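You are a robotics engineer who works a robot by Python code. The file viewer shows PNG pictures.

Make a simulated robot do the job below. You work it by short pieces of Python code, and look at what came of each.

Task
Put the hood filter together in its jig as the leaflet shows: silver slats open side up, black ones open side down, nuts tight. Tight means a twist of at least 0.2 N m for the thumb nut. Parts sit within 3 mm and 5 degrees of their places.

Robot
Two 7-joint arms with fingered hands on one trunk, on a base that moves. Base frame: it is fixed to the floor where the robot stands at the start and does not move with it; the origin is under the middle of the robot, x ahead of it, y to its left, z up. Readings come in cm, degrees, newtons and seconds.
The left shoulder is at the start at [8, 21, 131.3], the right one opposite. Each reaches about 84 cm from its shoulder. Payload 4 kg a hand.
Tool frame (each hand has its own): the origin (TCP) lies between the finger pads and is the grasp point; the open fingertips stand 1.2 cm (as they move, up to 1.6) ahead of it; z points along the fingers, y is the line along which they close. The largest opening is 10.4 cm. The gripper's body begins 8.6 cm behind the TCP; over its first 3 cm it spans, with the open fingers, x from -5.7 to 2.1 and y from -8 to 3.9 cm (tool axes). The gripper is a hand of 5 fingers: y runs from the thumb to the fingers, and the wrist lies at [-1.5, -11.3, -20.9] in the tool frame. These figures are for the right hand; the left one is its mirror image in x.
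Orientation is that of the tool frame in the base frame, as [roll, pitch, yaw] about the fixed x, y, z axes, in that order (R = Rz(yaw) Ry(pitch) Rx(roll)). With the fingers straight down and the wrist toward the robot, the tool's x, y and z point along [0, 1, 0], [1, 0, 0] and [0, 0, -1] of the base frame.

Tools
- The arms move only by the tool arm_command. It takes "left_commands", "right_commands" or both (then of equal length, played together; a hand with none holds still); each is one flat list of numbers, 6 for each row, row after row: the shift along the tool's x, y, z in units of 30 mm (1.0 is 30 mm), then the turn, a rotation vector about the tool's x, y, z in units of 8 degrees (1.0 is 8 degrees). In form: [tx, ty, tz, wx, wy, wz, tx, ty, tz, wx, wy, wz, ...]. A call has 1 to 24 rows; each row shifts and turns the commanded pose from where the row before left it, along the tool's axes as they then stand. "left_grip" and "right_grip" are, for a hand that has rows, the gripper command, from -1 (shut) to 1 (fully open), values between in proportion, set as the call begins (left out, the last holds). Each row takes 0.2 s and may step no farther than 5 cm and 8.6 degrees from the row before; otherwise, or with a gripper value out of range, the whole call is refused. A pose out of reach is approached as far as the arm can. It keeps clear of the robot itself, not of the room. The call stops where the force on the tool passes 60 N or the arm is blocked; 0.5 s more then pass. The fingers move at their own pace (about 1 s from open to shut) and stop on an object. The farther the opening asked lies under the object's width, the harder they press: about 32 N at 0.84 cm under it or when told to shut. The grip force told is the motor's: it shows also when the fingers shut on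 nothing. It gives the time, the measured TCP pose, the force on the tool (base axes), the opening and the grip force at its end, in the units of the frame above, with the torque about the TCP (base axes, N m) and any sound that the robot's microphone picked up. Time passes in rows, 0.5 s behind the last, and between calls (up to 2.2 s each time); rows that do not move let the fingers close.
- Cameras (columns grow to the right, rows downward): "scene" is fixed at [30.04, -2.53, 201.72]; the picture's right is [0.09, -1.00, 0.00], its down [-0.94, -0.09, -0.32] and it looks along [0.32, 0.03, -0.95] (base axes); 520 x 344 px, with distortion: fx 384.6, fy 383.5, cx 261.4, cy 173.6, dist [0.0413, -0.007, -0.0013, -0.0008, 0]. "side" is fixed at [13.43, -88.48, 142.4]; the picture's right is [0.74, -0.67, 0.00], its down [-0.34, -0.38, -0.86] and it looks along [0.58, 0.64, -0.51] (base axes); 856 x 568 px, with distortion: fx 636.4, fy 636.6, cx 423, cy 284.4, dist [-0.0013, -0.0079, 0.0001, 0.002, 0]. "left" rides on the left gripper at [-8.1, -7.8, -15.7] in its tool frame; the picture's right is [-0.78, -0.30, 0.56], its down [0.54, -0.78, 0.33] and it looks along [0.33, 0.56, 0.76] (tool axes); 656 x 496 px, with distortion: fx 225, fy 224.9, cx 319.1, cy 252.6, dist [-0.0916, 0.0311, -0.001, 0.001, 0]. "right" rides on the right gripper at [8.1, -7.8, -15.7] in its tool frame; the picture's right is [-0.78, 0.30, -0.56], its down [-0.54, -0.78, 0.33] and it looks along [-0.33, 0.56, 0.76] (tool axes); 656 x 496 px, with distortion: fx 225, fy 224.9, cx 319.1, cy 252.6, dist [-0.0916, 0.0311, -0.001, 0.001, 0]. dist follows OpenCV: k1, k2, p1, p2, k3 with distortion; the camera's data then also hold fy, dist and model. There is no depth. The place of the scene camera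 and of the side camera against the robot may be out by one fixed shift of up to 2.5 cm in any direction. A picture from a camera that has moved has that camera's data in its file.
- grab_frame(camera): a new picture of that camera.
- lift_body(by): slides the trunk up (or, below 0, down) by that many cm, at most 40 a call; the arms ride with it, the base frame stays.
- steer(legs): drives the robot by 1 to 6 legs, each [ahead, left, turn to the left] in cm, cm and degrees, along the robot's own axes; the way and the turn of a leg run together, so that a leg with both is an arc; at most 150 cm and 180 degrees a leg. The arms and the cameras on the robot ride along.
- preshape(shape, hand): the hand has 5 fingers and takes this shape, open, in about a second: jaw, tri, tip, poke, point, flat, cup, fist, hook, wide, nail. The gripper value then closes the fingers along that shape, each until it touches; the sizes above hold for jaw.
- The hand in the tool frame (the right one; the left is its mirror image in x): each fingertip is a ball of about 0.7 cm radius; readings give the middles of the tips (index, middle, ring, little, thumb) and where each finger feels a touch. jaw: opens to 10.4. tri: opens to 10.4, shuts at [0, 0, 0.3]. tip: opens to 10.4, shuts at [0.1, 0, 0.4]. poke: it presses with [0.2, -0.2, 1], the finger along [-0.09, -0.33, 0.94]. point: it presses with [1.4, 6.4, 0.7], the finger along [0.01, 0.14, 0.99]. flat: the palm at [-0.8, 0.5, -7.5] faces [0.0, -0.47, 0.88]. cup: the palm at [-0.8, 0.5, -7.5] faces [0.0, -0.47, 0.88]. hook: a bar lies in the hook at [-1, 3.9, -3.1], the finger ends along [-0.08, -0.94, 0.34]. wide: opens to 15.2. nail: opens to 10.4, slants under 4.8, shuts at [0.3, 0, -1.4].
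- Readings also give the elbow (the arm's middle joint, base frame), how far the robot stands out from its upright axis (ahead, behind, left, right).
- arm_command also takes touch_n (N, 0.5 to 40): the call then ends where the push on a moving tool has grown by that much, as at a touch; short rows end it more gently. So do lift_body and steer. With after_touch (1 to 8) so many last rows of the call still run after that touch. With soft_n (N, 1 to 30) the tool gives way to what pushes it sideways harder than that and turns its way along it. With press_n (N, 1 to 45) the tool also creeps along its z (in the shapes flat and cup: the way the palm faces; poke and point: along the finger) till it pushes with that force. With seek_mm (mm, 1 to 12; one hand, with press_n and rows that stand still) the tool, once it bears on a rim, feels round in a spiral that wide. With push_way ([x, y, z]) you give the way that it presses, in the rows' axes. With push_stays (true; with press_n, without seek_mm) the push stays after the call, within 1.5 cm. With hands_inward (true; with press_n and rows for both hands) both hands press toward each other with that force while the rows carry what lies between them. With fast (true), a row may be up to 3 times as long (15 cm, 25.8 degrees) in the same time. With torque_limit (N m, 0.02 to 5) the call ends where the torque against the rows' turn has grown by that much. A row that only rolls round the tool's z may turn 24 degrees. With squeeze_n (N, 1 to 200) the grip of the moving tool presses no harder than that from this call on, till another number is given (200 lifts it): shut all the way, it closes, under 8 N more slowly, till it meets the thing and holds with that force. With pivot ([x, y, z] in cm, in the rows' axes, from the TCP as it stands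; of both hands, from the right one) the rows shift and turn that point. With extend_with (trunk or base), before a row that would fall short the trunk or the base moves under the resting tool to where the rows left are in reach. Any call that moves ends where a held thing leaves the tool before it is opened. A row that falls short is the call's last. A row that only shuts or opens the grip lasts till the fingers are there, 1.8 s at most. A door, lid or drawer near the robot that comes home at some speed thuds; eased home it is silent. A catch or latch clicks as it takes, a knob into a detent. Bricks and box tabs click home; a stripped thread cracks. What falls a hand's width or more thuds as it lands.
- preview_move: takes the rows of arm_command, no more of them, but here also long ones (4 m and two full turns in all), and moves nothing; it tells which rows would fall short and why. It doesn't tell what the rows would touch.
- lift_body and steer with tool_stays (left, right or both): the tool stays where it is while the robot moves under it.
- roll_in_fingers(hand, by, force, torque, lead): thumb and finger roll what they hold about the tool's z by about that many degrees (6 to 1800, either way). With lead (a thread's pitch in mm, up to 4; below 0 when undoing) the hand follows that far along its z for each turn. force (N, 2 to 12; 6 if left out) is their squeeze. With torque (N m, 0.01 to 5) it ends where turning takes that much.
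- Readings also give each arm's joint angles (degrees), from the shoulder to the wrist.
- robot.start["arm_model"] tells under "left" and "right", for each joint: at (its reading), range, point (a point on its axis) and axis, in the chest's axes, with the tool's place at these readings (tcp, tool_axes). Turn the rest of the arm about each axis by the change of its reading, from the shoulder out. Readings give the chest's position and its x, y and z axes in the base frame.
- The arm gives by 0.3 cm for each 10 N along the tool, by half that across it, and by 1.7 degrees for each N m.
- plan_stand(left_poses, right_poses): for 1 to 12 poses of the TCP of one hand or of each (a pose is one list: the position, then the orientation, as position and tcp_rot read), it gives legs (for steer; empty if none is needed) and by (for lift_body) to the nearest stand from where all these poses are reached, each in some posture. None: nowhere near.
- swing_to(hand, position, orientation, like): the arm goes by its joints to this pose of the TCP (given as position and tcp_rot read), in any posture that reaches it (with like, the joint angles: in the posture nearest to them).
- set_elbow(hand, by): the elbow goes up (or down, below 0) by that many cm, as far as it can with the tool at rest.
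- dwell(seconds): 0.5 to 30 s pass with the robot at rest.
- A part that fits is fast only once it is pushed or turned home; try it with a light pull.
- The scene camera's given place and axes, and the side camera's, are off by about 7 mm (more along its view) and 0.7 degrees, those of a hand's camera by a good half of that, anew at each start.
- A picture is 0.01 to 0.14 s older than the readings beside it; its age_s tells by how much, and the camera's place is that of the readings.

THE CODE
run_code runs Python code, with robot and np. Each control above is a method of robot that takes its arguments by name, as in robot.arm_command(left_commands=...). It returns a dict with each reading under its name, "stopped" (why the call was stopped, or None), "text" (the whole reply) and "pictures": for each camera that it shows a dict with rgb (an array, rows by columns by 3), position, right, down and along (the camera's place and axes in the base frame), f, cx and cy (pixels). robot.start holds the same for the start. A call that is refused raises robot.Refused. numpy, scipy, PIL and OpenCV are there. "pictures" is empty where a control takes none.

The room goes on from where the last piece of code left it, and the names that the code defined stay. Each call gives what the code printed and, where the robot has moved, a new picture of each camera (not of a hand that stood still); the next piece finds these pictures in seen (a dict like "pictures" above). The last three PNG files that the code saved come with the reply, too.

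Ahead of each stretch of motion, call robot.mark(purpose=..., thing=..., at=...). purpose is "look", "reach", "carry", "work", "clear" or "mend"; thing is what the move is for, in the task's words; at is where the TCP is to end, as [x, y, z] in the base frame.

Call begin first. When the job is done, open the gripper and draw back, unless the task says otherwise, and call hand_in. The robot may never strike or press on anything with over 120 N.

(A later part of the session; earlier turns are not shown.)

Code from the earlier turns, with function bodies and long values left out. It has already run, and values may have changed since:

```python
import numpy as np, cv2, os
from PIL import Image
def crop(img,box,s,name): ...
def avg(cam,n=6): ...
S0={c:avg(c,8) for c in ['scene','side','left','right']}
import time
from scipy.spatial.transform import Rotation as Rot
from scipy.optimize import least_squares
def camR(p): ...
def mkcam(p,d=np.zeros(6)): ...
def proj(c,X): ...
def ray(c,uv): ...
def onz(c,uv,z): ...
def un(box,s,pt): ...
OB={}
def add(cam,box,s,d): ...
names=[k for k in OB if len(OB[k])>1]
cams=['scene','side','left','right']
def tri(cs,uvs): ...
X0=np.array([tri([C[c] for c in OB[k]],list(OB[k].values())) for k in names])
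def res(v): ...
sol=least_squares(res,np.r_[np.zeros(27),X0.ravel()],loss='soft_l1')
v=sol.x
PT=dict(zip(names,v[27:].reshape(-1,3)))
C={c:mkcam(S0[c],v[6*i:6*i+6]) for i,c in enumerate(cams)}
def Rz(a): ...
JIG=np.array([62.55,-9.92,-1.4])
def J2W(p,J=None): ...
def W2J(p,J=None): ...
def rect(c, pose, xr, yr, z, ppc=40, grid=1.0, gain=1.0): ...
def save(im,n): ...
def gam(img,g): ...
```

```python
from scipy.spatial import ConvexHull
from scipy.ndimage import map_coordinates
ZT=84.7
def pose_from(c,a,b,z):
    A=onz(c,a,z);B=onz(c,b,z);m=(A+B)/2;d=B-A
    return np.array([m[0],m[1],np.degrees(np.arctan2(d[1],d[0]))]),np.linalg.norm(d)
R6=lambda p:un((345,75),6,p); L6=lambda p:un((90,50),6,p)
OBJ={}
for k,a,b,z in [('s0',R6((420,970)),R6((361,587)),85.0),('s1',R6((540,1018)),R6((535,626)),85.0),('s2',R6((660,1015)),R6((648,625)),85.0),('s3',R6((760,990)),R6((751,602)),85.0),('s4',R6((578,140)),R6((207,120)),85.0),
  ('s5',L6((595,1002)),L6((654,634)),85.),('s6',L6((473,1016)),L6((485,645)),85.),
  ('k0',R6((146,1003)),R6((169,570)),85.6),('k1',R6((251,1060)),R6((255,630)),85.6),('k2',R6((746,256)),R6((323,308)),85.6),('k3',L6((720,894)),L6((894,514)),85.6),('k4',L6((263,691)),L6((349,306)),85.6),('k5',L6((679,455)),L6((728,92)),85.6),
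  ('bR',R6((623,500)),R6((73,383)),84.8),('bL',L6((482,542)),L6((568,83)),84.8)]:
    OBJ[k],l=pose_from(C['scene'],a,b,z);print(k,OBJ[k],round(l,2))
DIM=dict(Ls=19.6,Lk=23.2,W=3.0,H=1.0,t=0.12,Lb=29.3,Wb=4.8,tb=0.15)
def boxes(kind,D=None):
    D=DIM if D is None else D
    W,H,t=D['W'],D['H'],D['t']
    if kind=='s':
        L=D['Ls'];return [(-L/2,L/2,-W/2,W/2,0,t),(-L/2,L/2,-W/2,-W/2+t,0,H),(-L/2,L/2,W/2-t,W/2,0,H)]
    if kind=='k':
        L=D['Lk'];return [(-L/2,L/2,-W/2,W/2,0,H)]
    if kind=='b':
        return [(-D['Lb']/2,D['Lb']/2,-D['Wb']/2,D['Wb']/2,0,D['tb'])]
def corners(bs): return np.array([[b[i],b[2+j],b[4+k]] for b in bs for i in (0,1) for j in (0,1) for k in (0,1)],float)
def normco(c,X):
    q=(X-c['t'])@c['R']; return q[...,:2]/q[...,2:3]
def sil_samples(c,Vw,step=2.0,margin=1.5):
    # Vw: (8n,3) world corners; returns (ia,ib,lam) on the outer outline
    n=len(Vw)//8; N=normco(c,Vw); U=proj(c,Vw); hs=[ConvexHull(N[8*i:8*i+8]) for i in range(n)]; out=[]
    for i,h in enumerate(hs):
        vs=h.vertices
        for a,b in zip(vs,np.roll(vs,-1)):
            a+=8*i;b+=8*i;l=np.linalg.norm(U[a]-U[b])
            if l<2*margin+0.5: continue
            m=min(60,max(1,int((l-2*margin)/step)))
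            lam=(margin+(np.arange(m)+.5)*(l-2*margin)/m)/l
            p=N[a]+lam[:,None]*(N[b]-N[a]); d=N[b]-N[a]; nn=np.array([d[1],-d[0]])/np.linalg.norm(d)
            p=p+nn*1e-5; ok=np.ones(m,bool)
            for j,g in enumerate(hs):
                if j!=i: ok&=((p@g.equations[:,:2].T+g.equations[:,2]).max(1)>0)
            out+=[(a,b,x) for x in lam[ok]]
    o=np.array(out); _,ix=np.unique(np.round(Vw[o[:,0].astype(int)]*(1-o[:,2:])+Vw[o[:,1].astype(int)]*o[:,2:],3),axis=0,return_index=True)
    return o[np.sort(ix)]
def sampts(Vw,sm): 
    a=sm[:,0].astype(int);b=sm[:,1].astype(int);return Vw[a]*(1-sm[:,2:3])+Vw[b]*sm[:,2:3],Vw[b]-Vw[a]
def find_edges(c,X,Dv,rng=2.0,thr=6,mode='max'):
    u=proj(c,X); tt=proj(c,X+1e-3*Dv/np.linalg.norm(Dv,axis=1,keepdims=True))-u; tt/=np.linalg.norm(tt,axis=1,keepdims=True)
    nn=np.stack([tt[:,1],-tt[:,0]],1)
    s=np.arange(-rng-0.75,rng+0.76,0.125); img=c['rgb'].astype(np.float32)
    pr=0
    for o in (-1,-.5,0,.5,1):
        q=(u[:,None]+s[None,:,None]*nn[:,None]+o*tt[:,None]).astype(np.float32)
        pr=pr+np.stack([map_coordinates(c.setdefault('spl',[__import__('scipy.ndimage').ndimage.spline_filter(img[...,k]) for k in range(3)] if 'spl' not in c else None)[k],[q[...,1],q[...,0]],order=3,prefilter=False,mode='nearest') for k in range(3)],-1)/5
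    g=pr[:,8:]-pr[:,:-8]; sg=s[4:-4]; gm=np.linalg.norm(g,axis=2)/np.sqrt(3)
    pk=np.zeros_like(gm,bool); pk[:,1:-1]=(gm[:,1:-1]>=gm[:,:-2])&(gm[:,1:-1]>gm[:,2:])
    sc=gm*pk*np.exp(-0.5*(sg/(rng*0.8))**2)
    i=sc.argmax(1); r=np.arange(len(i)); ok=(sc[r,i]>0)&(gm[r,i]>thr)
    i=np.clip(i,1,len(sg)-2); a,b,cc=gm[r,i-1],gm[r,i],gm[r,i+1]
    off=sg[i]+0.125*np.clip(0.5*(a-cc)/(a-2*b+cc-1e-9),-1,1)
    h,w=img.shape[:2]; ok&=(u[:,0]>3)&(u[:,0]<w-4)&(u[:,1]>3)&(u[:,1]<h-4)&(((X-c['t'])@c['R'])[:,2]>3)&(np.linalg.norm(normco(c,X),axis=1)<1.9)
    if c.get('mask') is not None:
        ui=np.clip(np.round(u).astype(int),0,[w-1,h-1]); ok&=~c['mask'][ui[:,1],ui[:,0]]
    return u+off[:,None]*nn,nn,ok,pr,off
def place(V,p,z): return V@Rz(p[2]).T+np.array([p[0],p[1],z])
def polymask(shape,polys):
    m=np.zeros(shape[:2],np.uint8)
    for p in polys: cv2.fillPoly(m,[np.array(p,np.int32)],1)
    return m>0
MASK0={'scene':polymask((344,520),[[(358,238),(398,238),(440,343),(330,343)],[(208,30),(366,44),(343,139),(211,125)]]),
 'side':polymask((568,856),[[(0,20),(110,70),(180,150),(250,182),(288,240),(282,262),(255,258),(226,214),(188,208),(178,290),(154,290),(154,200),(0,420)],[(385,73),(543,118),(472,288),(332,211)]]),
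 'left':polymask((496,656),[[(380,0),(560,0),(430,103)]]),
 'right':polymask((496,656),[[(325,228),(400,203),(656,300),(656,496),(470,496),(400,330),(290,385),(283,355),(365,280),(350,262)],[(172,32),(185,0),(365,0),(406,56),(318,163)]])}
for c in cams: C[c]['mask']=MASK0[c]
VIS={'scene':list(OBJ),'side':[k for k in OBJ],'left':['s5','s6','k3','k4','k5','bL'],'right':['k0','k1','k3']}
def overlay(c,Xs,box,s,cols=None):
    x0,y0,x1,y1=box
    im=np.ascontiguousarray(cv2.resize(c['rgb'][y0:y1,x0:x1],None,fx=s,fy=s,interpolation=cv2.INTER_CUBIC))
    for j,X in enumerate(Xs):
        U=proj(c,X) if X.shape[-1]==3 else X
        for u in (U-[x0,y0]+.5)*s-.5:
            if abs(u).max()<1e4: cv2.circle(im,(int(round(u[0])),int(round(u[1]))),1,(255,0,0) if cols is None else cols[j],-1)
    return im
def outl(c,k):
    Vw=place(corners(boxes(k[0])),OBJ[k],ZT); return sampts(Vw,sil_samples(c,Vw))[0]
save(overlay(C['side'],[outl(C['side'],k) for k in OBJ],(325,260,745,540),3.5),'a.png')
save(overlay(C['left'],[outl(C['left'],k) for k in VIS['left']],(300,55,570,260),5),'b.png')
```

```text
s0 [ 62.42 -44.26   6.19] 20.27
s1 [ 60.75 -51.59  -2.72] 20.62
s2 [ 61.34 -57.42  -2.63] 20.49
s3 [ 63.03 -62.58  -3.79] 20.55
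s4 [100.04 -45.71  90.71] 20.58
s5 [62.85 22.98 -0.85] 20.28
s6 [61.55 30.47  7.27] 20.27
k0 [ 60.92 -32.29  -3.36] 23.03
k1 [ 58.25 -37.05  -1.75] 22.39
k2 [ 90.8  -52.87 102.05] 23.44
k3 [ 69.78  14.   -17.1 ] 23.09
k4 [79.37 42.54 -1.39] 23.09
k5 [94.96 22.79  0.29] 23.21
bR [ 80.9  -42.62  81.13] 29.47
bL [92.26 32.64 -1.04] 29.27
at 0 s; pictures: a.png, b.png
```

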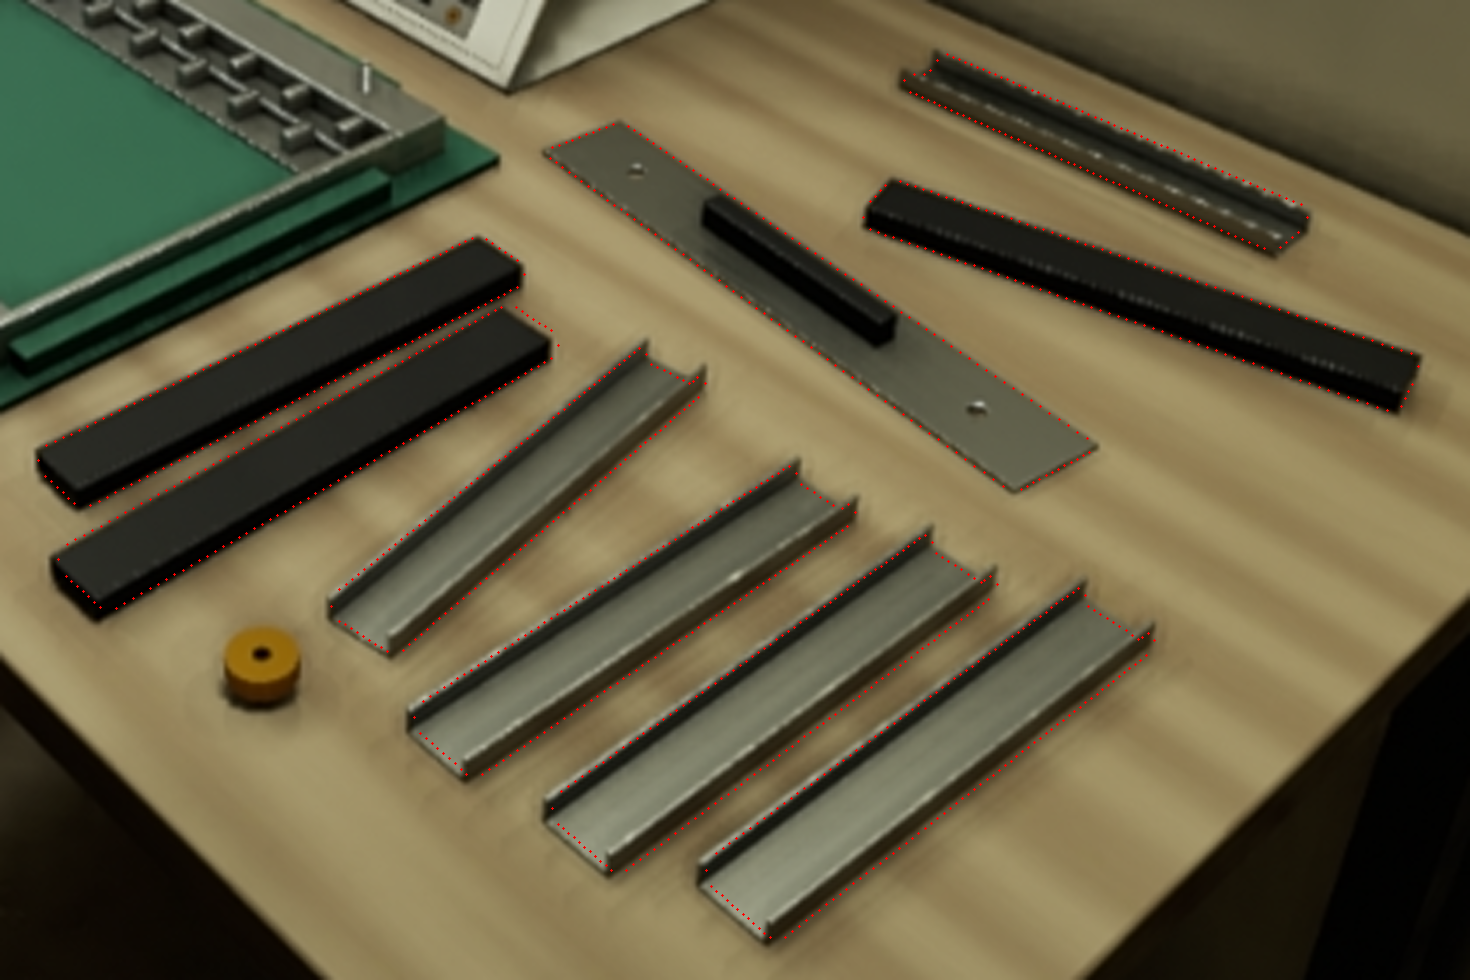

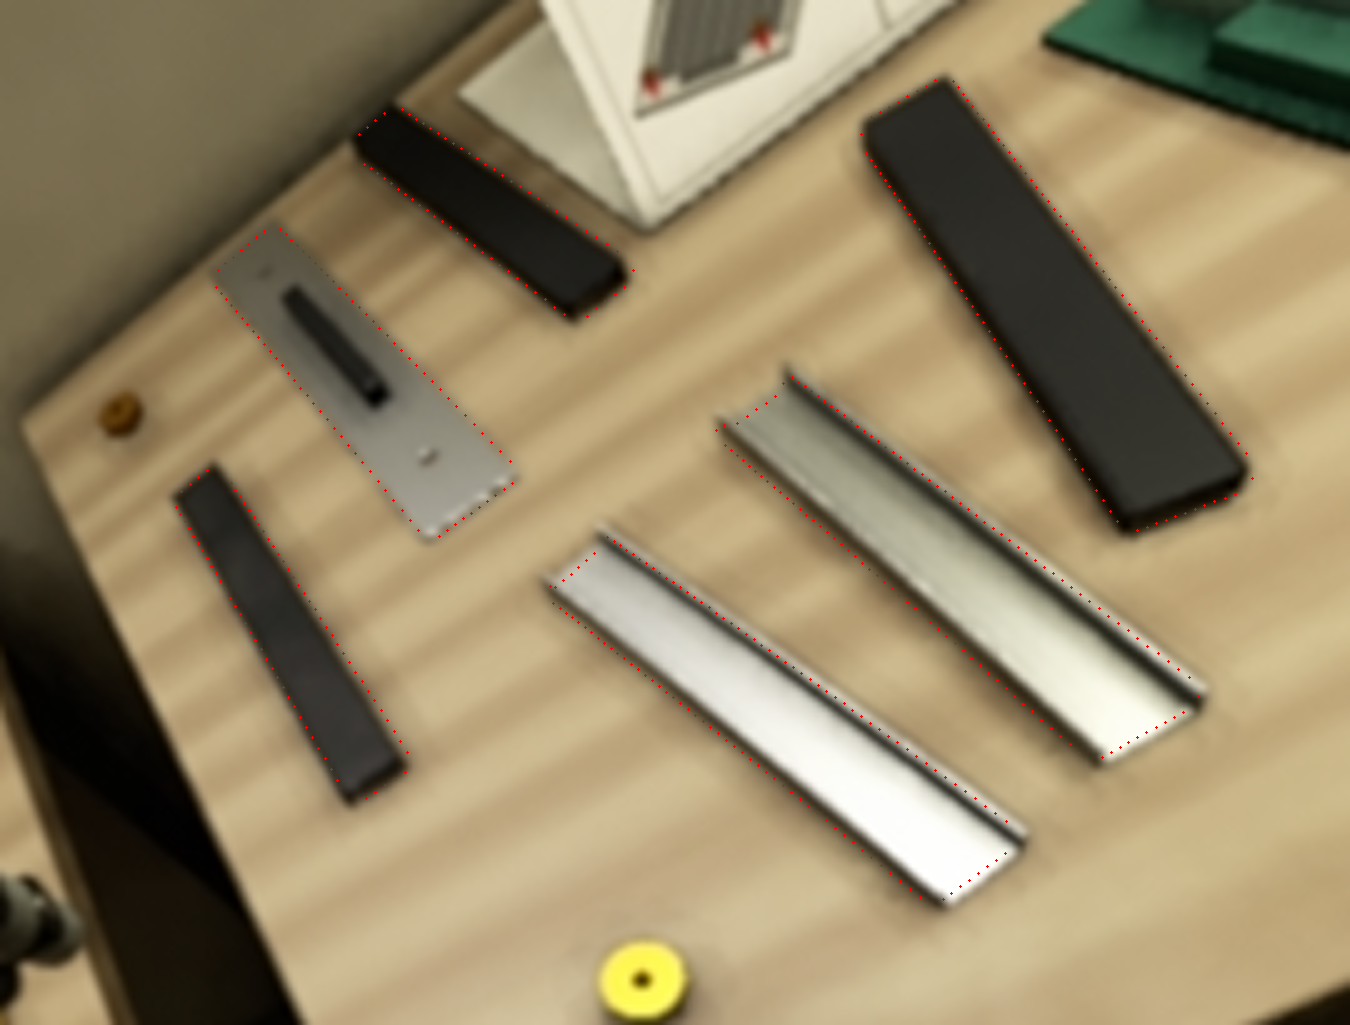

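```python
import scipy.ndimage as ndi
def find_edges(c,X,Dv,rng=2.0,thr=6):
    u=proj(c,X); tt=proj(c,X+1e-3*Dv/np.linalg.norm(Dv,axis=1,keepdims=True))-u; tt/=np.linalg.norm(tt,axis=1,keepdims=True)
    nn=np.stack([tt[:,1],-tt[:,0]],1)
    s=np.arange(-rng-0.75,rng+0.76,0.125); key=id(c['rgb'])
    if key not in SPL: SPL[key]=(c['rgb'],[ndi.spline_filter(c['rgb'][...,k].astype(np.float32)) for k in range(3)])
    sp=SPL[key][1]; pr=0
    u=np.nan_to_num(np.clip(u,-50,2000)); nn=np.nan_to_num(nn); tt=np.nan_to_num(tt)
    for o in (-1,0,1):
        q=u[:,None]+s[None,:,None]*nn[:,None]+o*tt[:,None]
        pr=pr+np.stack([map_coordinates(sp[k],[q[...,1],q[...,0]],order=3,prefilter=False,mode='nearest') for k in range(3)],-1)/3
    g=pr[:,8:]-pr[:,:-8]; sg=s[4:-4]; gm=np.linalg.norm(g,axis=2)/np.sqrt(3)
    pk=np.zeros_like(gm,bool); pk[:,1:-1]=(gm[:,1:-1]>=gm[:,:-2])&(gm[:,1:-1]>gm[:,2:])
    sc=np.sqrt(gm)*pk*np.exp(-0.5*(sg/(rng*0.8))**2)*(gm>thr)
    i=sc.argmax(1); r=np.arange(len(i)); ok=(sc[r,i]>0)
    i=np.clip(i,1,len(sg)-2); a,b,cc=gm[r,i-1],gm[r,i],gm[r,i+1]
    off=sg[i]+0.125*np.clip(0.5*(a-cc)/(a-2*b+cc-1e-9),-1,1)
    h,w=c['rgb'].shape[:2]; ok&=(u[:,0]>3)&(u[:,0]<w-4)&(u[:,1]>3)&(u[:,1]<h-4)&(((X-c['t'])@c['R'])[:,2]>3)&(np.linalg.norm(normco(c,X),axis=1)<1.9)
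    if c.get('mask') is not None:
        ui=np.clip(np.round(u).astype(int),0,[w-1,h-1]); ok&=~c['mask'][ui[:,1],ui[:,0]]
    return u+off[:,None]*nn,nn,ok
SPL={}
# ---- parameter store
PAR={}; PRI={}
def par(k,v,sig=None,mu=None):
    PAR[k]=np.atleast_1d(np.array(v,float))
    if sig is not None: PRI[k]=(PAR[k].copy() if mu is None else np.zeros_like(PAR[k])+mu,np.zeros_like(PAR[k])+sig)
for i,c in enumerate(cams): par(c,v[6*i:6*i+6],[.6]*3+[.5]*3 if i<2 else [.25]*3+[.25]*3,0)
par('shift',v[24:27],1.3,0); par('ZT',84.7,1)
DK=['Ls','Lk','W','H','t','Lb','Wb','tb']; par('dim',[20.0,23.2,3.0,1.0,.12,29.3,4.8,.15],[.3,.3,.2,.2,.01,.3,.2,.03])
OBJ['k1'][0]-=0.4
for k in OBJ: par(k,OBJ[k],[2,2,5])
par('jig',JIG,[1,1,2])
# plate half, plate thick, frame half x, half y, top h, wall inner y, ledge x, ledge h, bar inner x
par('jd',[16.55,.3,14.65,14.65,2.55,14.15,8.0,.6,11.85],[.3,.05,.3,.3,.3,.3,.3,.15,.3])
def getD(P): return dict(zip(DK,P['dim']))
def jigverts(P):
    a,pt,fx,fy,h,wy,lx,lh,bx=P['jd']
    V=list(corners([(-a,a,-a,a,0,pt)]))
    segs=[((-fx,-fy,h),(-fx,fy,h)),((fx,-fy,h),(fx,fy,h)),((-fx,fy,h),(fx,fy,h)),((-fx,-fy,h),(fx,-fy,h)),((-11,wy,h),(11,wy,h)),((-11,-wy,h),(11,-wy,h)),((-lx,-11,lh),(-lx,11,lh)),((lx,-11,lh),(lx,11,lh))]
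    for s_ in segs: V+=list(s_)
    return place(np.array(V,float),P['jig'],P['ZT'][0])
def verts(k,P):
    if k=='jig': return jigverts(P)
    return place(corners(boxes(k[0],getD(P))),P[k],P['ZT'][0])
FR={}
def addframe(name,cam,pic,objs,mask=None,sig=None):
    FR[name]=dict(cam=cam,pic=pic,objs=objs,mask=mask,meas={},pts={})
    if cam in('left','right'): par('e_'+name,np.zeros(6),[.04]*3+[.08]*3 if sig is None else sig)
def getcam(name,P=None):
    P=PAR if P is None else P
    F=FR[name]; d=P[F['cam']]+(P['e_'+name] if 'e_'+name in P else 0)
    c=mkcam(F['pic'],d)
    if F['cam'] in('scene','side'): c['t']=c['t']+P['shift']
    c['mask']=F['mask']; return c
def samples(c,k,Vw):
    if k!='jig': return sil_samples(c,Vw)
    sm=list(sil_samples(c,Vw[:8],step=3))
    cj=W2J(c['t'],PAR['jig']); X,_=sampts(Vw,np.array(sm)); Xj=W2J(X,PAR['jig'])
    sm=[s_ for s_,x in zip(sm,Xj) if x[2]<PAR['ZT'][0]+.01 and max(abs(x[0]),abs(x[1]))>16 and (abs(abs(x[0])-abs(x[1]))>.5)]
    for j in range(8):
        sm+=[(8+2*j,9+2*j,l) for l in np.linspace(.04,.96,30)]
    return np.array(sm)
def measure(name,rng=2.0):
    F=FR[name]; c=getcam(name); F['meas']={}
    for k in F['objs']:
        Vw=verts(k,PAR)
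        if ((Vw-c['t'])@c['R'])[:,2].min()<2: continue
        sm=samples(c,k,Vw); X,Dv=sampts(Vw,sm); u,nn,ok=find_edges(c,X,Dv,rng)
        if ok.sum()>2: F['meas'][k]=(sm[ok],u[ok],nn[ok])
SIG={'scene':1.2,'side':0.8,'left':0.8,'right':0.8}
def frameres(name,P,only=None):
    F=FR[name]; c=getcam(name,P); r=[]
    for k,(sm,u,nn) in F['meas'].items():
        if only is not None and k not in only: continue
        X,_=sampts(verts(k,P),sm); r.append(((proj(c,X)-u)*nn).sum(1))
    for k,u in F['pts'].items():
        if only is not None and k not in only: continue
        r.append((proj(c,point(k,P))-u).ravel()*2)
    return np.concatenate(r) if r else np.zeros(0)
def point(k,P): return P[k]
def solve(keys,frames,it=4,k0=0.35):
    keys=list(keys); sz=[len(PAR[k]) for k in keys]; ix=np.r_[0,np.cumsum(sz)]; n=ix[-1]
    for _ in range(it):
        Hh=np.zeros((n,n)); g=np.zeros(n)
        for f in frames:
            F=FR[f]; r=frameres(f,PAR)
            if not len(r): continue
            w=1/(1+(r/k0)**2)/SIG[F['cam']]**2; Jm=np.zeros((len(r),n))
            dep={F['cam'],'e_'+f,'ZT','dim','jd','nd','shift'}|set(F['meas'])|set(F['pts'])|{k.split(':')[0] for k in F['pts']}
            for k,i0 in zip(keys,ix):
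                if k not in dep: continue
                for j in range(len(PAR[k])):
                    P=dict(PAR); P[k]=PAR[k].copy(); P[k][j]+=1e-3; Jm[:,i0+j]=(frameres(f,P)-r)/1e-3
            Hh+=Jm.T@(Jm*w[:,None]); g+=Jm.T@(w*r)
        for k,i0,s_ in zip(keys,ix,sz):
            mu,sg=PRI.get(k,(PAR[k],np.full(s_,5.)))
            Hh[range(i0,i0+s_),range(i0,i0+s_)]+=1/sg**2; g[i0:i0+s_]+=(PAR[k]-mu)/sg**2
        d=-np.linalg.solve(Hh,g)
        for k,i0,s_ in zip(keys,ix,sz): PAR[k]=PAR[k]+d[i0:i0+s_]
    sd=np.sqrt(np.diag(np.linalg.inv(Hh)))
    return {k:sd[i0:i0+s_] for k,i0,s_ in zip(keys,ix,sz)}
for c in cams:
    addframe(c+'0',c,S0[c],VIS[c]+(['jig'] if c in('side','right','scene') else []),MASK0[c])
KP=['leafL','leafR','leafTL','leafTR','n0','n1','n2','n3','sNLt','sFLt','pFL']
for k in KP:
    par('P'+k,PT[k],3)
    for c,uv in OB[k].items(): FR[c+'0']['pts']['P'+k]=uv
t0=time.time()
for rng in (2.5,1.8,1.2):
    for f in FR: measure(f,rng)
    sd=solve(list(PAR),list(FR),3)
print(time.time()-t0)
for k in PAR: print(k,PAR[k],sd[k])
for f in FR: r=frameres(f,PAR);print(f,len(r),np.median(abs(r)))
def showfit(name,box,s,fn):
    c=getcam(name);F=FR[name];A=[];B=[]
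    for k,(sm,u,nn) in F['meas'].items(): A.append(sampts(verts(k,PAR),sm)[0]);B.append(u)
    save(overlay(c,[np.vstack(B),np.vstack(A)],box,s,[(0,160,255),(255,0,0)]),fn)
showfit('side0',(185,220,670,545),3,'a.png');showfit('right0',(50,50,360,320),4,'b.png')
```

```text
10.671624183654785
scene [-0.38  0.19  0.59 -0.12 -0.04  0.56] [0.45 0.46 0.42 0.18 0.13 0.14]
side [ 0.12 -0.38 -0.48 -0.16  0.04  0.46] [0.45 0.44 0.43 0.05 0.14 0.08]
left [-0.07 -0.24 -0.3   0.24  0.01 -0.33] [0.2  0.19 0.19 0.14 0.16 0.16]
right [-0.32  0.07  0.2  -0.04  0.05 -0.27] [0.19 0.19 0.18 0.13 0.13 0.13]
shift [-0.37  0.67 -0.19] [0.49 0.48 0.47]
ZT [84.68] [0.22]
dim [20.12 23.22  2.83  1.18  0.12 29.58  4.93  0.17] [0.08 0.09 0.02 0.02 0.01 0.12 0.04 0.03]
s0 [ 62.45 -44.22   6.55] [0.23 0.25 0.19]
s1 [ 60.81 -51.61  -2.82] [0.23 0.26 0.19]
s2 [ 61.4  -57.35  -2.55] [0.24 0.28 0.18]
s3 [ 63.07 -62.56  -3.6 ] [0.25 0.29 0.17]
s4 [ 99.69 -45.86  89.85] [0.3  0.29 0.27]
s5 [63.09 23.   -1.36] [0.2  0.19 0.21]
s6 [61.72 30.49  7.18] [0.2  0.2  0.21]
k0 [ 60.76 -32.22  -3.83] [0.21 0.22 0.19]
k1 [ 57.68 -37.09  -1.71] [0.21 0.23 0.2 ]
k2 [ 90.74 -52.97 101.97] [0.29 0.29 0.23]
k3 [ 69.82  14.17 -17.25] [0.2  0.19 0.17]
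k4 [79.41 42.71 -1.91] [0.25 0.23 0.26]
k5 [95.17 22.97  0.04] [0.28 0.23 0.26]
bR [ 80.96 -42.61  81.2 ] [0.25 0.26 0.19]
bL [92.71 32.69 -1.1 ] [0.28 0.23 0.26]
jig [62.54 -9.82 -1.63] [0.19 0.19 0.15]
jd [16.6   0.3  14.63 14.76  2.69 14.16  8.03  0.87 11.85] [0.06 0.05 0.05 0.05 0.03 0.05 0.03 0.04 0.3 ]
e_left0 [-0.   -0.01 -0.01  0.02  0.   -0.03] [0.04 0.04 0.04 0.08 0.08 0.08]
e_right0 [-0.01  0.    0.01 -0.    0.   -0.03] [0.04 0.04 0.04 0.08 0.08 0.08]
PleafL [85.01 19.46 85.24] [0.25 0.22 0.24]
PleafR [ 83.54 -22.87  85.07] [0.28 0.25 0.25]
PleafTL [100.12  18.96 111.51] [0.31 0.28 0.22]
PleafTR [ 98.49 -23.51 111.58] [0.31 0.25 0.21]
Pn0 [ 48.67 -44.38  85.97] [0.24 0.27 0.27]
Pn1 [54.   39.15 86.2 ] [0.26 0.22 0.49]
Pn2 [51.53 45.44 86.53] [0.21 0.23 0.26]
Pn3 [100.44  43.56  86.04] [0.33 0.28 0.27]
PsNLt [49.5   1.21 89.09] [0.22 0.21 0.28]
PsFLt [76.36  0.49 88.94] [0.26 0.23 0.27]
PpFL [79.53  6.35 85.03] [0.26 0.22 0.24]
scene0 1298 0.21623210943198587
side0 1880 0.1405625196157383
left0 572 0.19036714488407164
right0 586 0.09976792650740843
at 0 s; pictures: a.png, b.png
```

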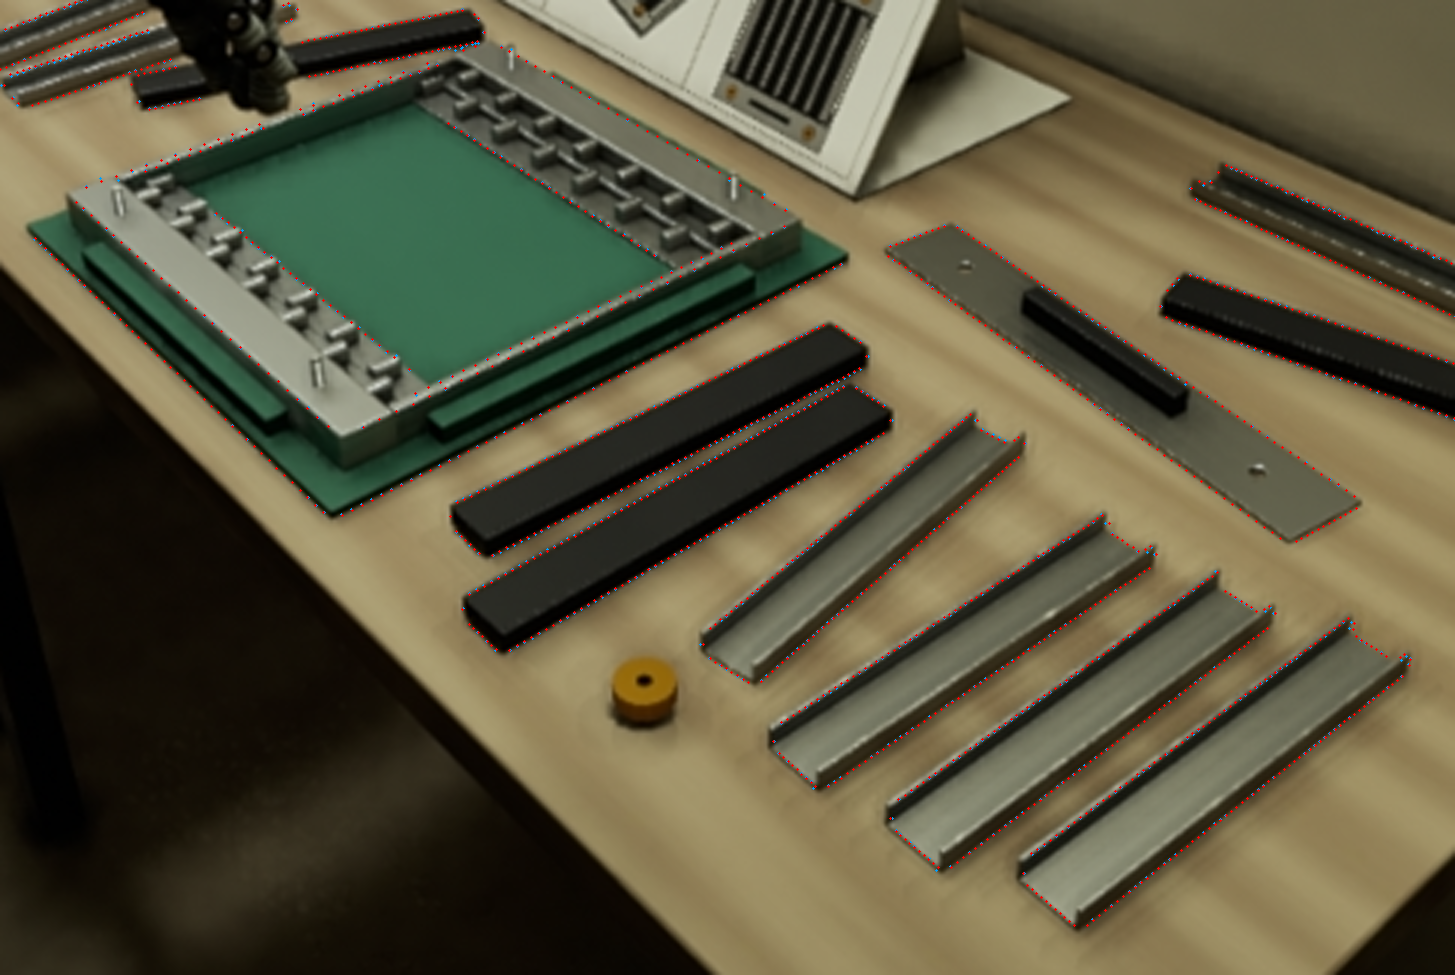

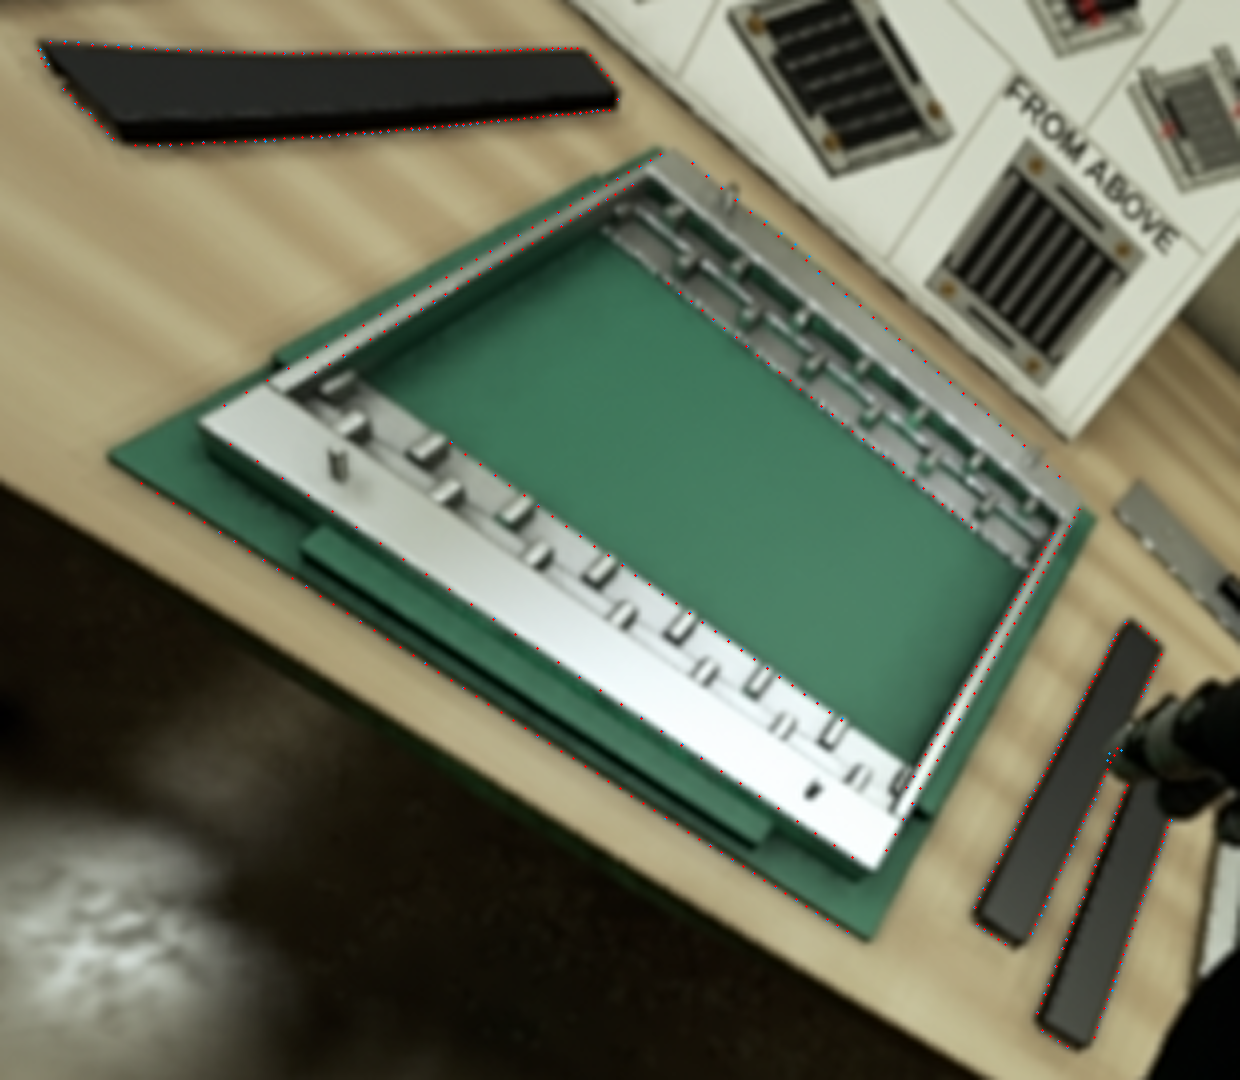

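```python
AM=robot.start['arm_model']
def rotm(a,t):
    K=np.array([[0,-a[2],a[1]],[a[2],0,-a[0]],[-a[1],a[0],0]]); return np.eye(3)+np.sin(t)*K+(1-np.cos(t))*K@K
for h in AM:
    m=AM[h]; m['ax']=np.array(m['axis'])/np.linalg.norm(m['axis'],axis=1,keepdims=True); m['pt']=np.array(m['point']); m['rg']=np.array(m['range'])
    u,s_,vt=np.linalg.svd(np.array(m['tool_axes']).T); m['R0']=u@vt
def fk(h,q):
    m=AM[h]; R=np.eye(3); t=np.zeros(3); A=[];Pp=[]
    for i in range(7):
        A.append(R@m['ax'][i]); Pp.append(R@m['pt'][i]+t)
        Ri=rotm(m['ax'][i],np.radians(q[i]-m['at'][i])); t=R@(m['pt'][i]-Ri@m['pt'][i])+t; R=R@Ri
    return R@np.array(m['tcp'])+t,R@m['R0'],np.array(A),np.array(Pp)
def ik(h,p,R,q0,it=60,null=0.0):
    m=AM[h]; q=np.array(q0,float); mid=m['rg'].mean(1); half=(m['rg'][:,1]-m['rg'][:,0])/2
    for i in range(it):
        pp,RR,A,Pp=fk(h,q); e=np.r_[p-pp,Rot.from_matrix(R@RR.T).as_rotvec()*20]
        if np.linalg.norm(e)<0.02 and (not null or i>it*0.6): break
        Jm=np.vstack([np.cross(A,pp-Pp).T,A.T*20]); Ji=Jm.T@np.linalg.inv(Jm@Jm.T+0.5*np.eye(6)); dq=Ji@e
        if null and i<it*0.6: dq+=(np.eye(7)-np.linalg.pinv(Jm)@Jm)@(-null*((q-mid)/half)**5)
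        dq=np.degrees(dq); dq*=min(1,15/abs(dq).max()); q=np.clip(q+dq,m['rg'][:,0]+2,m['rg'][:,1]-2)
    return q,np.linalg.norm(e)
def Rtool(yaw,pitch=0,roll=0):
    # fingers down; yaw as in tcp_rot; pitch: turn about tool y; roll: turn about tool x
    return Rz(yaw)@np.diag([1.,-1,-1])@Rot.from_euler('y',pitch,degrees=True).as_matrix()@Rot.from_euler('x',roll,degrees=True).as_matrix()
def margin(h,q): m=AM[h]; return np.minimum(q-m['rg'][:,0],m['rg'][:,1]-q)
SEED={'right':[[0,40,0,80,0,-70,0],[40,60,-30,80,40,-70,0],[-30,50,30,90,-40,-70,0],[20,90,-60,80,60,-60,-40],[20,70,60,80,-60,-60,40]],'left':[[0,40,0,80,0,-70,0],[40,60,-30,80,40,-70,0],[-30,50,30,90,-40,-70,0],[20,90,-60,80,60,-60,-40],[20,70,60,80,-60,-60,40]]}
def best(h,p,R,st):
    ch=np.array([st[0]+.26,st[1]+.1,st[3]]); Rb=Rz(st[2]); o=None
    for s_ in SEED[h]:
        q,e=ik(h,Rb.T@(np.array(p)-ch),Rb.T@R,s_,50,0.5)
        sc=margin(h,q).min()-e*50
        if o is None or sc>o[0]: o=(sc,q,e,Rb@fk(h,q)[3][3]+ch)
    return o
z=85.8
T=[('right','s0',(62.4,-44.2,z),186),('right','s0',(62.4,-44.2,z),6),('right','s3',(63,-62.5,z),176),('right','s3',(63,-62.5,z),-4),('right','s4',(99.7,-45.9,z),90),('right','k2',(90.7,-53,z),102),('right','bR',(81,-42.6,z),81),
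('right','slot-12',(62.2,-22,z),178),('right','slot-12',(62.2,-22,z),-2),('right','slot4',(62.6,-6,z),178),('right','slot4',(62.6,-6,z),-2),('right','nbar',(49.2,-9.5,88),88),('right','fbar',(76,-10,88),88),
('left','s6',(61.7,30.5,z),7),('left','s6',(61.7,30.5,z),187),('left','k4',(79.4,42.7,z),-2),('left','k4',(79.4,42.7,z),178),('left','k5',(95,23,z),0),('left','k5',(95,23,z),180),('left','bL',(92.7,32.7,z),0),('left','bL',(92.7,32.7,z),180),('left','n3',(100.4,43.6,z),105),
('left','slot12',(62.9,2,z),-2),('left','slot12',(62.9,2,z),178),('left','slot2',(62.9,-8,z),-2),('left','slot2',(62.9,-8,z),178),('left','nbar',(49.2,-9.5,88),88),('left','fbar',(76,-10,88),88),('left','fnut',(76,0.5,88),70),('left','nnut',(49.5,1.2,88),70)]
for st in [(22,-5,0,122)]:
    print(st)
    for h,n,p,yw in T:
        o=best(h,p,Rtool(yw),st); print(h,n,yw,'err %.1f'%o[2],'margin %.0f'%margin(h,o[1]).min(),o[1].round(),o[3].round())
```

```text
(22, -5, 0, 122)
right s0 186 err 0.0 margin 23 [  75.   67.  -88.   66.  104.  -92. -106.] [ 35. -53. 110.]
right s0 6 err 0.0 margin 43 [-48.  40.  87. 103. -63. -72.  37.] [ 41. -10.  99.]
right s3 176 err 5.3 margin 2 [  53.   77.  -60.    4.   83. -104. -143.] [ 46. -50. 114.]
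right s3 -4 err 0.0 margin 50 [ -2.  48.  70.  79. -63. -65.  30.] [ 52. -23. 101.]
right s4 90 err 21.3 margin 2 [ 27.  85.  36.   4. -24. -33. -24.] [ 57. -38. 118.]
right k2 102 err 6.7 margin 2 [ 31.  77. -25.   4.  59. -50. -61.] [ 54. -42. 114.]
right bR 81 err 0.0 margin 52 [ 55.  45. -58.  74.  31. -63.  11.] [ 40. -44. 100.]
right slot-12 178 err 0.0 margin 40 [ 67.  53. -90.  96.  86. -75. -64.] [ 38. -49. 104.]
right slot-12 -2 err 0.0 margin 28 [-79.  59.  95.  94. -95. -80.  79.] [ 33.  -0. 107.]
right slot4 178 err 0.0 margin 46 [ 38.  47. -84.  94.  71. -69. -41.] [ 46. -41. 101.]
right slot4 -2 err 0.0 margin 23 [ -82.   66.   90.   69. -104.  -92.  105.] [ 32.   1. 110.]
right nbar 88 err 0.0 margin 17 [ 15. -33. -59. 130. -48. -77.  30.] [ 13. -23.  97.]
right fbar 88 err 0.0 margin 42 [-59.  35.  52.  89. -32. -73.   4.] [ 37. -11.  97.]
left s6 7 err 0.0 margin 25 [ 82.  60. -86.  79.  97. -86. -88.] [ 32.  42. 107.]
left s6 187 err 0.0 margin 41 [-53.  48.  91. 101. -78. -74.  54.] [ 42.  -3. 102.]
left k4 -2 err 23.4 margin 2 [ 51.  78.  90.   4. -70. -95. 170.] [ 50.  37. 116.]
left k4 178 err 0.0 margin 47 [ -5.  57.  59.  52. -76. -68.  57.] [ 55.  12. 105.]
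left k5 0 err 36.2 margin 2 [   2.   97.  -35.    4.   73.  -82. -132.] [ 60.  18. 124.]
left k5 180 err 22.5 margin 2 [ -2.  92.   8.   4. -48. -72. 111.] [ 60.  15. 121.]
left bL 0 err 38.1 margin 2 [ 48.  81.  87.   4. -72. -91. 170.] [ 51.  37. 117.]
left bL 180 err 14.5 margin 2 [ -1.  86. -29.   4.  -8. -66.  96.] [ 60.  17. 118.]
left n3 105 err 21.8 margin 2 [ 33.  88.  37.   4. -41. -29.   0.] [ 56.  31. 119.]
left slot12 -2 err 0.0 margin 43 [ 48.  50. -86.  94.  79. -72. -53.] [ 44.  34. 103.]
left slot12 178 err 0.0 margin 24 [-83.  58.  86.  82. -95. -90.  91.] [ 31. -10. 106.]
left slot2 -2 err 0.0 margin 47 [ 28.  49. -80.  89.  72. -68. -41.] [ 49.  28. 102.]
left slot2 178 err 0.0 margin 21 [ -81.   67.   87.   62. -103.  -94.  108.] [ 32. -12. 110.]
left nbar 88 err 0.0 margin 30 [ 35. -36. -86. 117. -58. -78.  32.] [15.  8. 98.]
left fbar 88 err 0.0 margin 44 [-63.  41.  45.  78. -38. -71.  14.] [37. -1. 98.]
left fnut 70 err 0.0 margin 45 [ 30.  47. -73.  90.  28. -70.  30.] [ 48.  28. 101.]
left nnut 70 err 0.0 margin 11 [  46.   56. -130.  136.    3.  -86.   82.] [ 47.  36. 106.]
at 0 s; pictures: none, as the robot has not moved
```

```python
c=getcam('right0')
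for uv in [(0,345),(0,400),(0,450),(0,495),(60,495),(74,327),(137,351),(148,415)]: print(uv,onz(c,uv,18),onz(c,uv,85),onz(c,uv,105))
c=getcam('side0')
for uv in [(0,0),(0,100),(0,300),(0,450),(0,567)]:
    d=ray(c,uv); print(uv,c['t']+d*(0-c['t'][1])/d[1])
def chk(st,T):
    print(st)
    for h,n,p,yw in T:
        yw=yw if isinstance(yw,tuple) else (yw,)
        o=best(h,p,Rtool(*yw),st); print(' ',h,n,yw,'err %.1f'%o[2],'margin %.0f'%margin(h,o[1]).min(),o[1].round(),o[3].round())
TA=[('right','s0',(62.4,-43,z),186),('right','s3',(63,-61,z),176),('right','s4',(101,-45.9,z),90),('right','k2',(90.7,-53,z),102),('right','slot-12',(62.2,-20.5,z),178),('right','slot4',(62.6,-4.5,z),178),('left','s6',(61.7,29,z),187),('left','s6',(61.7,29,z),7),('left','slot8',(62.7,-3,z),178),('left','slot8',(62.7,-3,z),-2),('left','k3',(69.8,14.2,z),163),('left','k3',(69.8,14.2,z),-17)]
chk((26,-22,0,118),TA); chk((24,-22,10,118),TA)
print(robot.plan_stand(right_poses=[[101,-45.9,85.8,180,0,90],[63,-61,85.8,180,0,176],[62.6,-4.5,85.8,180,0,178]])['text'])
```

```text
(0, 345) [16.53 18.76 18.  ] [25.37 -3.63 85.  ] [ 28.01 -10.31 105.  ]
(0, 400) [ 6.23  8.76 18.  ] [21.63 -7.27 85.  ] [ 26.23 -12.05 105.  ]
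(0, 450) [-1.93  0.33 18.  ] [ 18.66 -10.33  85.  ] [ 24.81 -13.51 105.  ]
(0, 495) [-8.35 -6.74 18.  ] [ 16.33 -12.9   85.  ] [ 23.7  -14.74 105.  ]
(60, 495) [ -8.86 -17.4   18.  ] [ 16.14 -16.77  85.  ] [ 23.61 -16.59 105.  ]
(74, 327) [25.17  9.5  18.  ] [28.51 -7.   85.  ] [ 29.51 -11.92 105.  ]
(137, 351) [ 25.21 -10.43  18.  ] [ 28.53 -14.24  85.  ] [ 29.52 -15.38 105.  ]
(148, 415) [  9.25 -25.15  18.  ] [ 22.73 -19.59  85.  ] [ 26.75 -17.93 105.  ]
(0, 0) [ 29.95   0.   134.03]
(0, 100) [ 26.76   0.   123.58]
(0, 300) [19.22  0.   99.3 ]
(0, 450) [12.3   0.   77.31]
(0, 567) [ 5.91  0.   57.18]
(26, -22, 0, 118)
  right s0 (186,) err 0.0 margin 32 [ 75.  64. -94. 102.  98. -79. -71.] [ 39. -70. 105.]
  right s3 (176,) err 0.0 margin 20 [ 87.  67. -87.  80. 104. -91. -93.] [ 34. -71. 106.]
  right s4 (90,) err 0.0 margin 28 [ 16.  69. -51.  30.  42. -52.   8.] [ 60. -52. 106.]
  right k2 (102,) err 0.0 margin 54 [ 44.  58. -60.  62.  52. -61.  -6.] [ 51. -62. 101.]
  right slot-12 (178,) err 0.0 margin 42 [ 37.  52. -87. 105.  69. -68. -26.] [ 52. -59.  99.]
  right slot4 (178,) err 0.0 margin 52 [ -0.  56. -75.  84.  62. -63. -12.] [ 59. -45. 101.]
  left s6 (187,) err 0.0 margin 46 [-20.  50.  82. 101. -66. -69.  25.] [ 55. -11.  99.]
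  left s6 (7,) err 0.0 margin 17 [  85.   73.  -85.   56.  107.  -98. -111.] [ 35.  28. 109.]
  left slot8 (178,) err 0.0 margin 22 [-85.  64.  98. 108. -97. -76.  68.] [ 34. -28. 105.]
  left slot8 (-2,) err 0.0 margin 34 [ 73.  61. -93. 104.  95. -77. -65.] [ 40.  25. 104.]
  left k3 (163,) err 0.0 margin 42 [-48.  48.  83. 105. -65. -71.  25.] [ 47. -19.  98.]
  left k3 (-17,) err 0.0 margin 19 [  64.   73.  -88.   62.  109.  -96. -108.] [ 45.  26. 109.]
(24, -22, 10, 118)
  right s0 (186,) err 0.0 margin 18 [ 89.  66. -97. 103. 101. -78. -74.] [ 39. -69. 106.]
  right s3 (176,) err 0.0 margin 10 [  97.   56.  -71.   80.   90. -105.  -94.] [ 35. -66. 101.]
  right s4 (90,) err 0.0 margin 35 [ 31.  66. -51.  37.  40. -55.   9.] [ 60. -53. 105.]
  right k2 (102,) err 0.0 margin 50 [ 57.  55. -57.  66.  50. -63.  -9.] [ 51. -60. 100.]
  right slot-12 (178,) err 0.0 margin 38 [ 52.  51. -90. 109.  68. -69. -26.] [ 51. -58.  99.]
  right slot4 (178,) err 0.0 margin 51 [ 14.  54. -77.  90.  60. -64. -11.] [ 59. -45. 100.]
  left s6 (187,) err 0.0 margin 45 [-29.  53.  77.  91. -73. -70.  35.] [ 50.  -9. 100.]
  left s6 (7,) err 0.0 margin 17 [  63.   73.  -80.   46.  105.  -98. -110.] [ 35.  28. 109.]
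  left slot8 (178,) err 0.0 margin 23 [-84.  55.  82.  96. -90. -87.  70.] [ 33. -24. 101.]
  left slot8 (-2,) err 0.0 margin 37 [ 51.  61. -86.  92.  95. -78. -66.] [ 39.  24. 104.]
  left k3 (163,) err 0.0 margin 44 [-51.  51.  75.  92. -70. -71.  33.] [ 44. -17.  99.]
  left k3 (-17,) err 0.0 margin 16 [  41.   73.  -82.   46.  106.  -99. -112.] [ 45.  24. 109.]
legs: [[37.5, -15.0, 0.0]]
by: -10.0
at 0 s; pictures: scene, side
```

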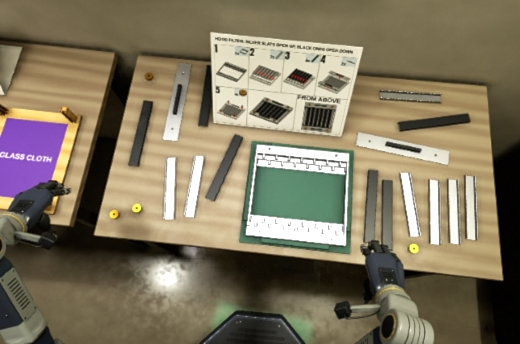

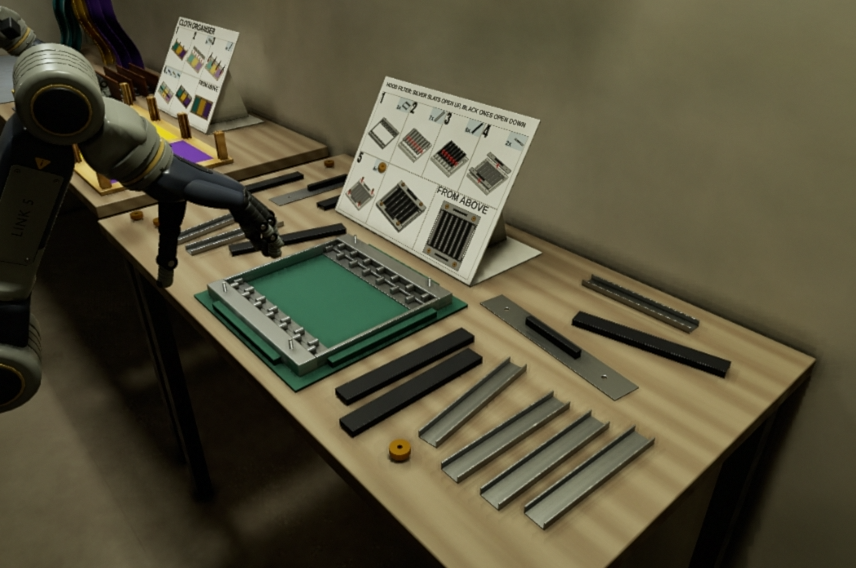

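```python
LOG=[]
def keep(r):
    global ST
    ST=r; LOG.append({k:v for k,v in r.items() if k!='pictures'}); return r
robot.mark(purpose='reach',thing='silver slat',at=[64.2,-46.7,107.7])
r=keep(robot.steer(legs=[[26,-22,0]])); print(r['text'])
```

```text
t: 2.8
left_position: [72.12, 27.39, 108.25]
left_tcp_rot: [-180.0, 0.1, 90.2]
left_wrist_force: [-0.4, 0.0, 0.9]
left_wrist_torque: [0.01, 0.01, 0.0]
left_grip_width: 10.37
left_gripper_force: 0.0
left_shape: jaw
left_fingertips: [[-0.57, 5.78, 0.25], [1.18, 5.94, 0.44], [2.74, 5.99, -0.03], [4.27, 5.72, -1.92], [-0.02, -5.88, 0.26]]
left_joint angles: [73.2, 49.0, -37.2, 88.4, 49.1, -91.3, -20.2]
left_elbow: [38.54, 19.71, 110.48]
right_position: [64.49, -46.9, 107.75]
right_tcp_rot: [-180.0, 0.0, 90.3]
right_wrist_force: [-0.7, 0.4, 0.1]
right_wrist_torque: [-0.02, 0.01, 0.0]
right_grip_width: 10.35
right_gripper_force: 0.1
right_shape: jaw
right_fingertips: [[0.58, 5.8, 0.37], [-1.11, 5.91, 0.4], [-2.85, 5.91, 0.03], [-4.26, 5.74, -1.94], [-0.06, -5.88, 0.15]]
right_joint angles: [-14.4, 18.1, 32.9, 134.1, 2.6, -114.3, -18.5]
right_elbow: [41.37, -40.11, 102.3]
trunk travel left (down, up): [-68.8, 15.2]
robot x, y, heading: [25.96, -22.35, 0.4]
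stands out: [54.0, 27.0, 55.8, 31.0]
chest position: [26.25, -22.34, 131.36]
chest axes: [[1.0, 0.0046, -0.0022], [-0.0046, 1.0, -0.0007], [0.0022, 0.0007, 1.0]]
at 3 s; pictures: scene, right, left, side
```

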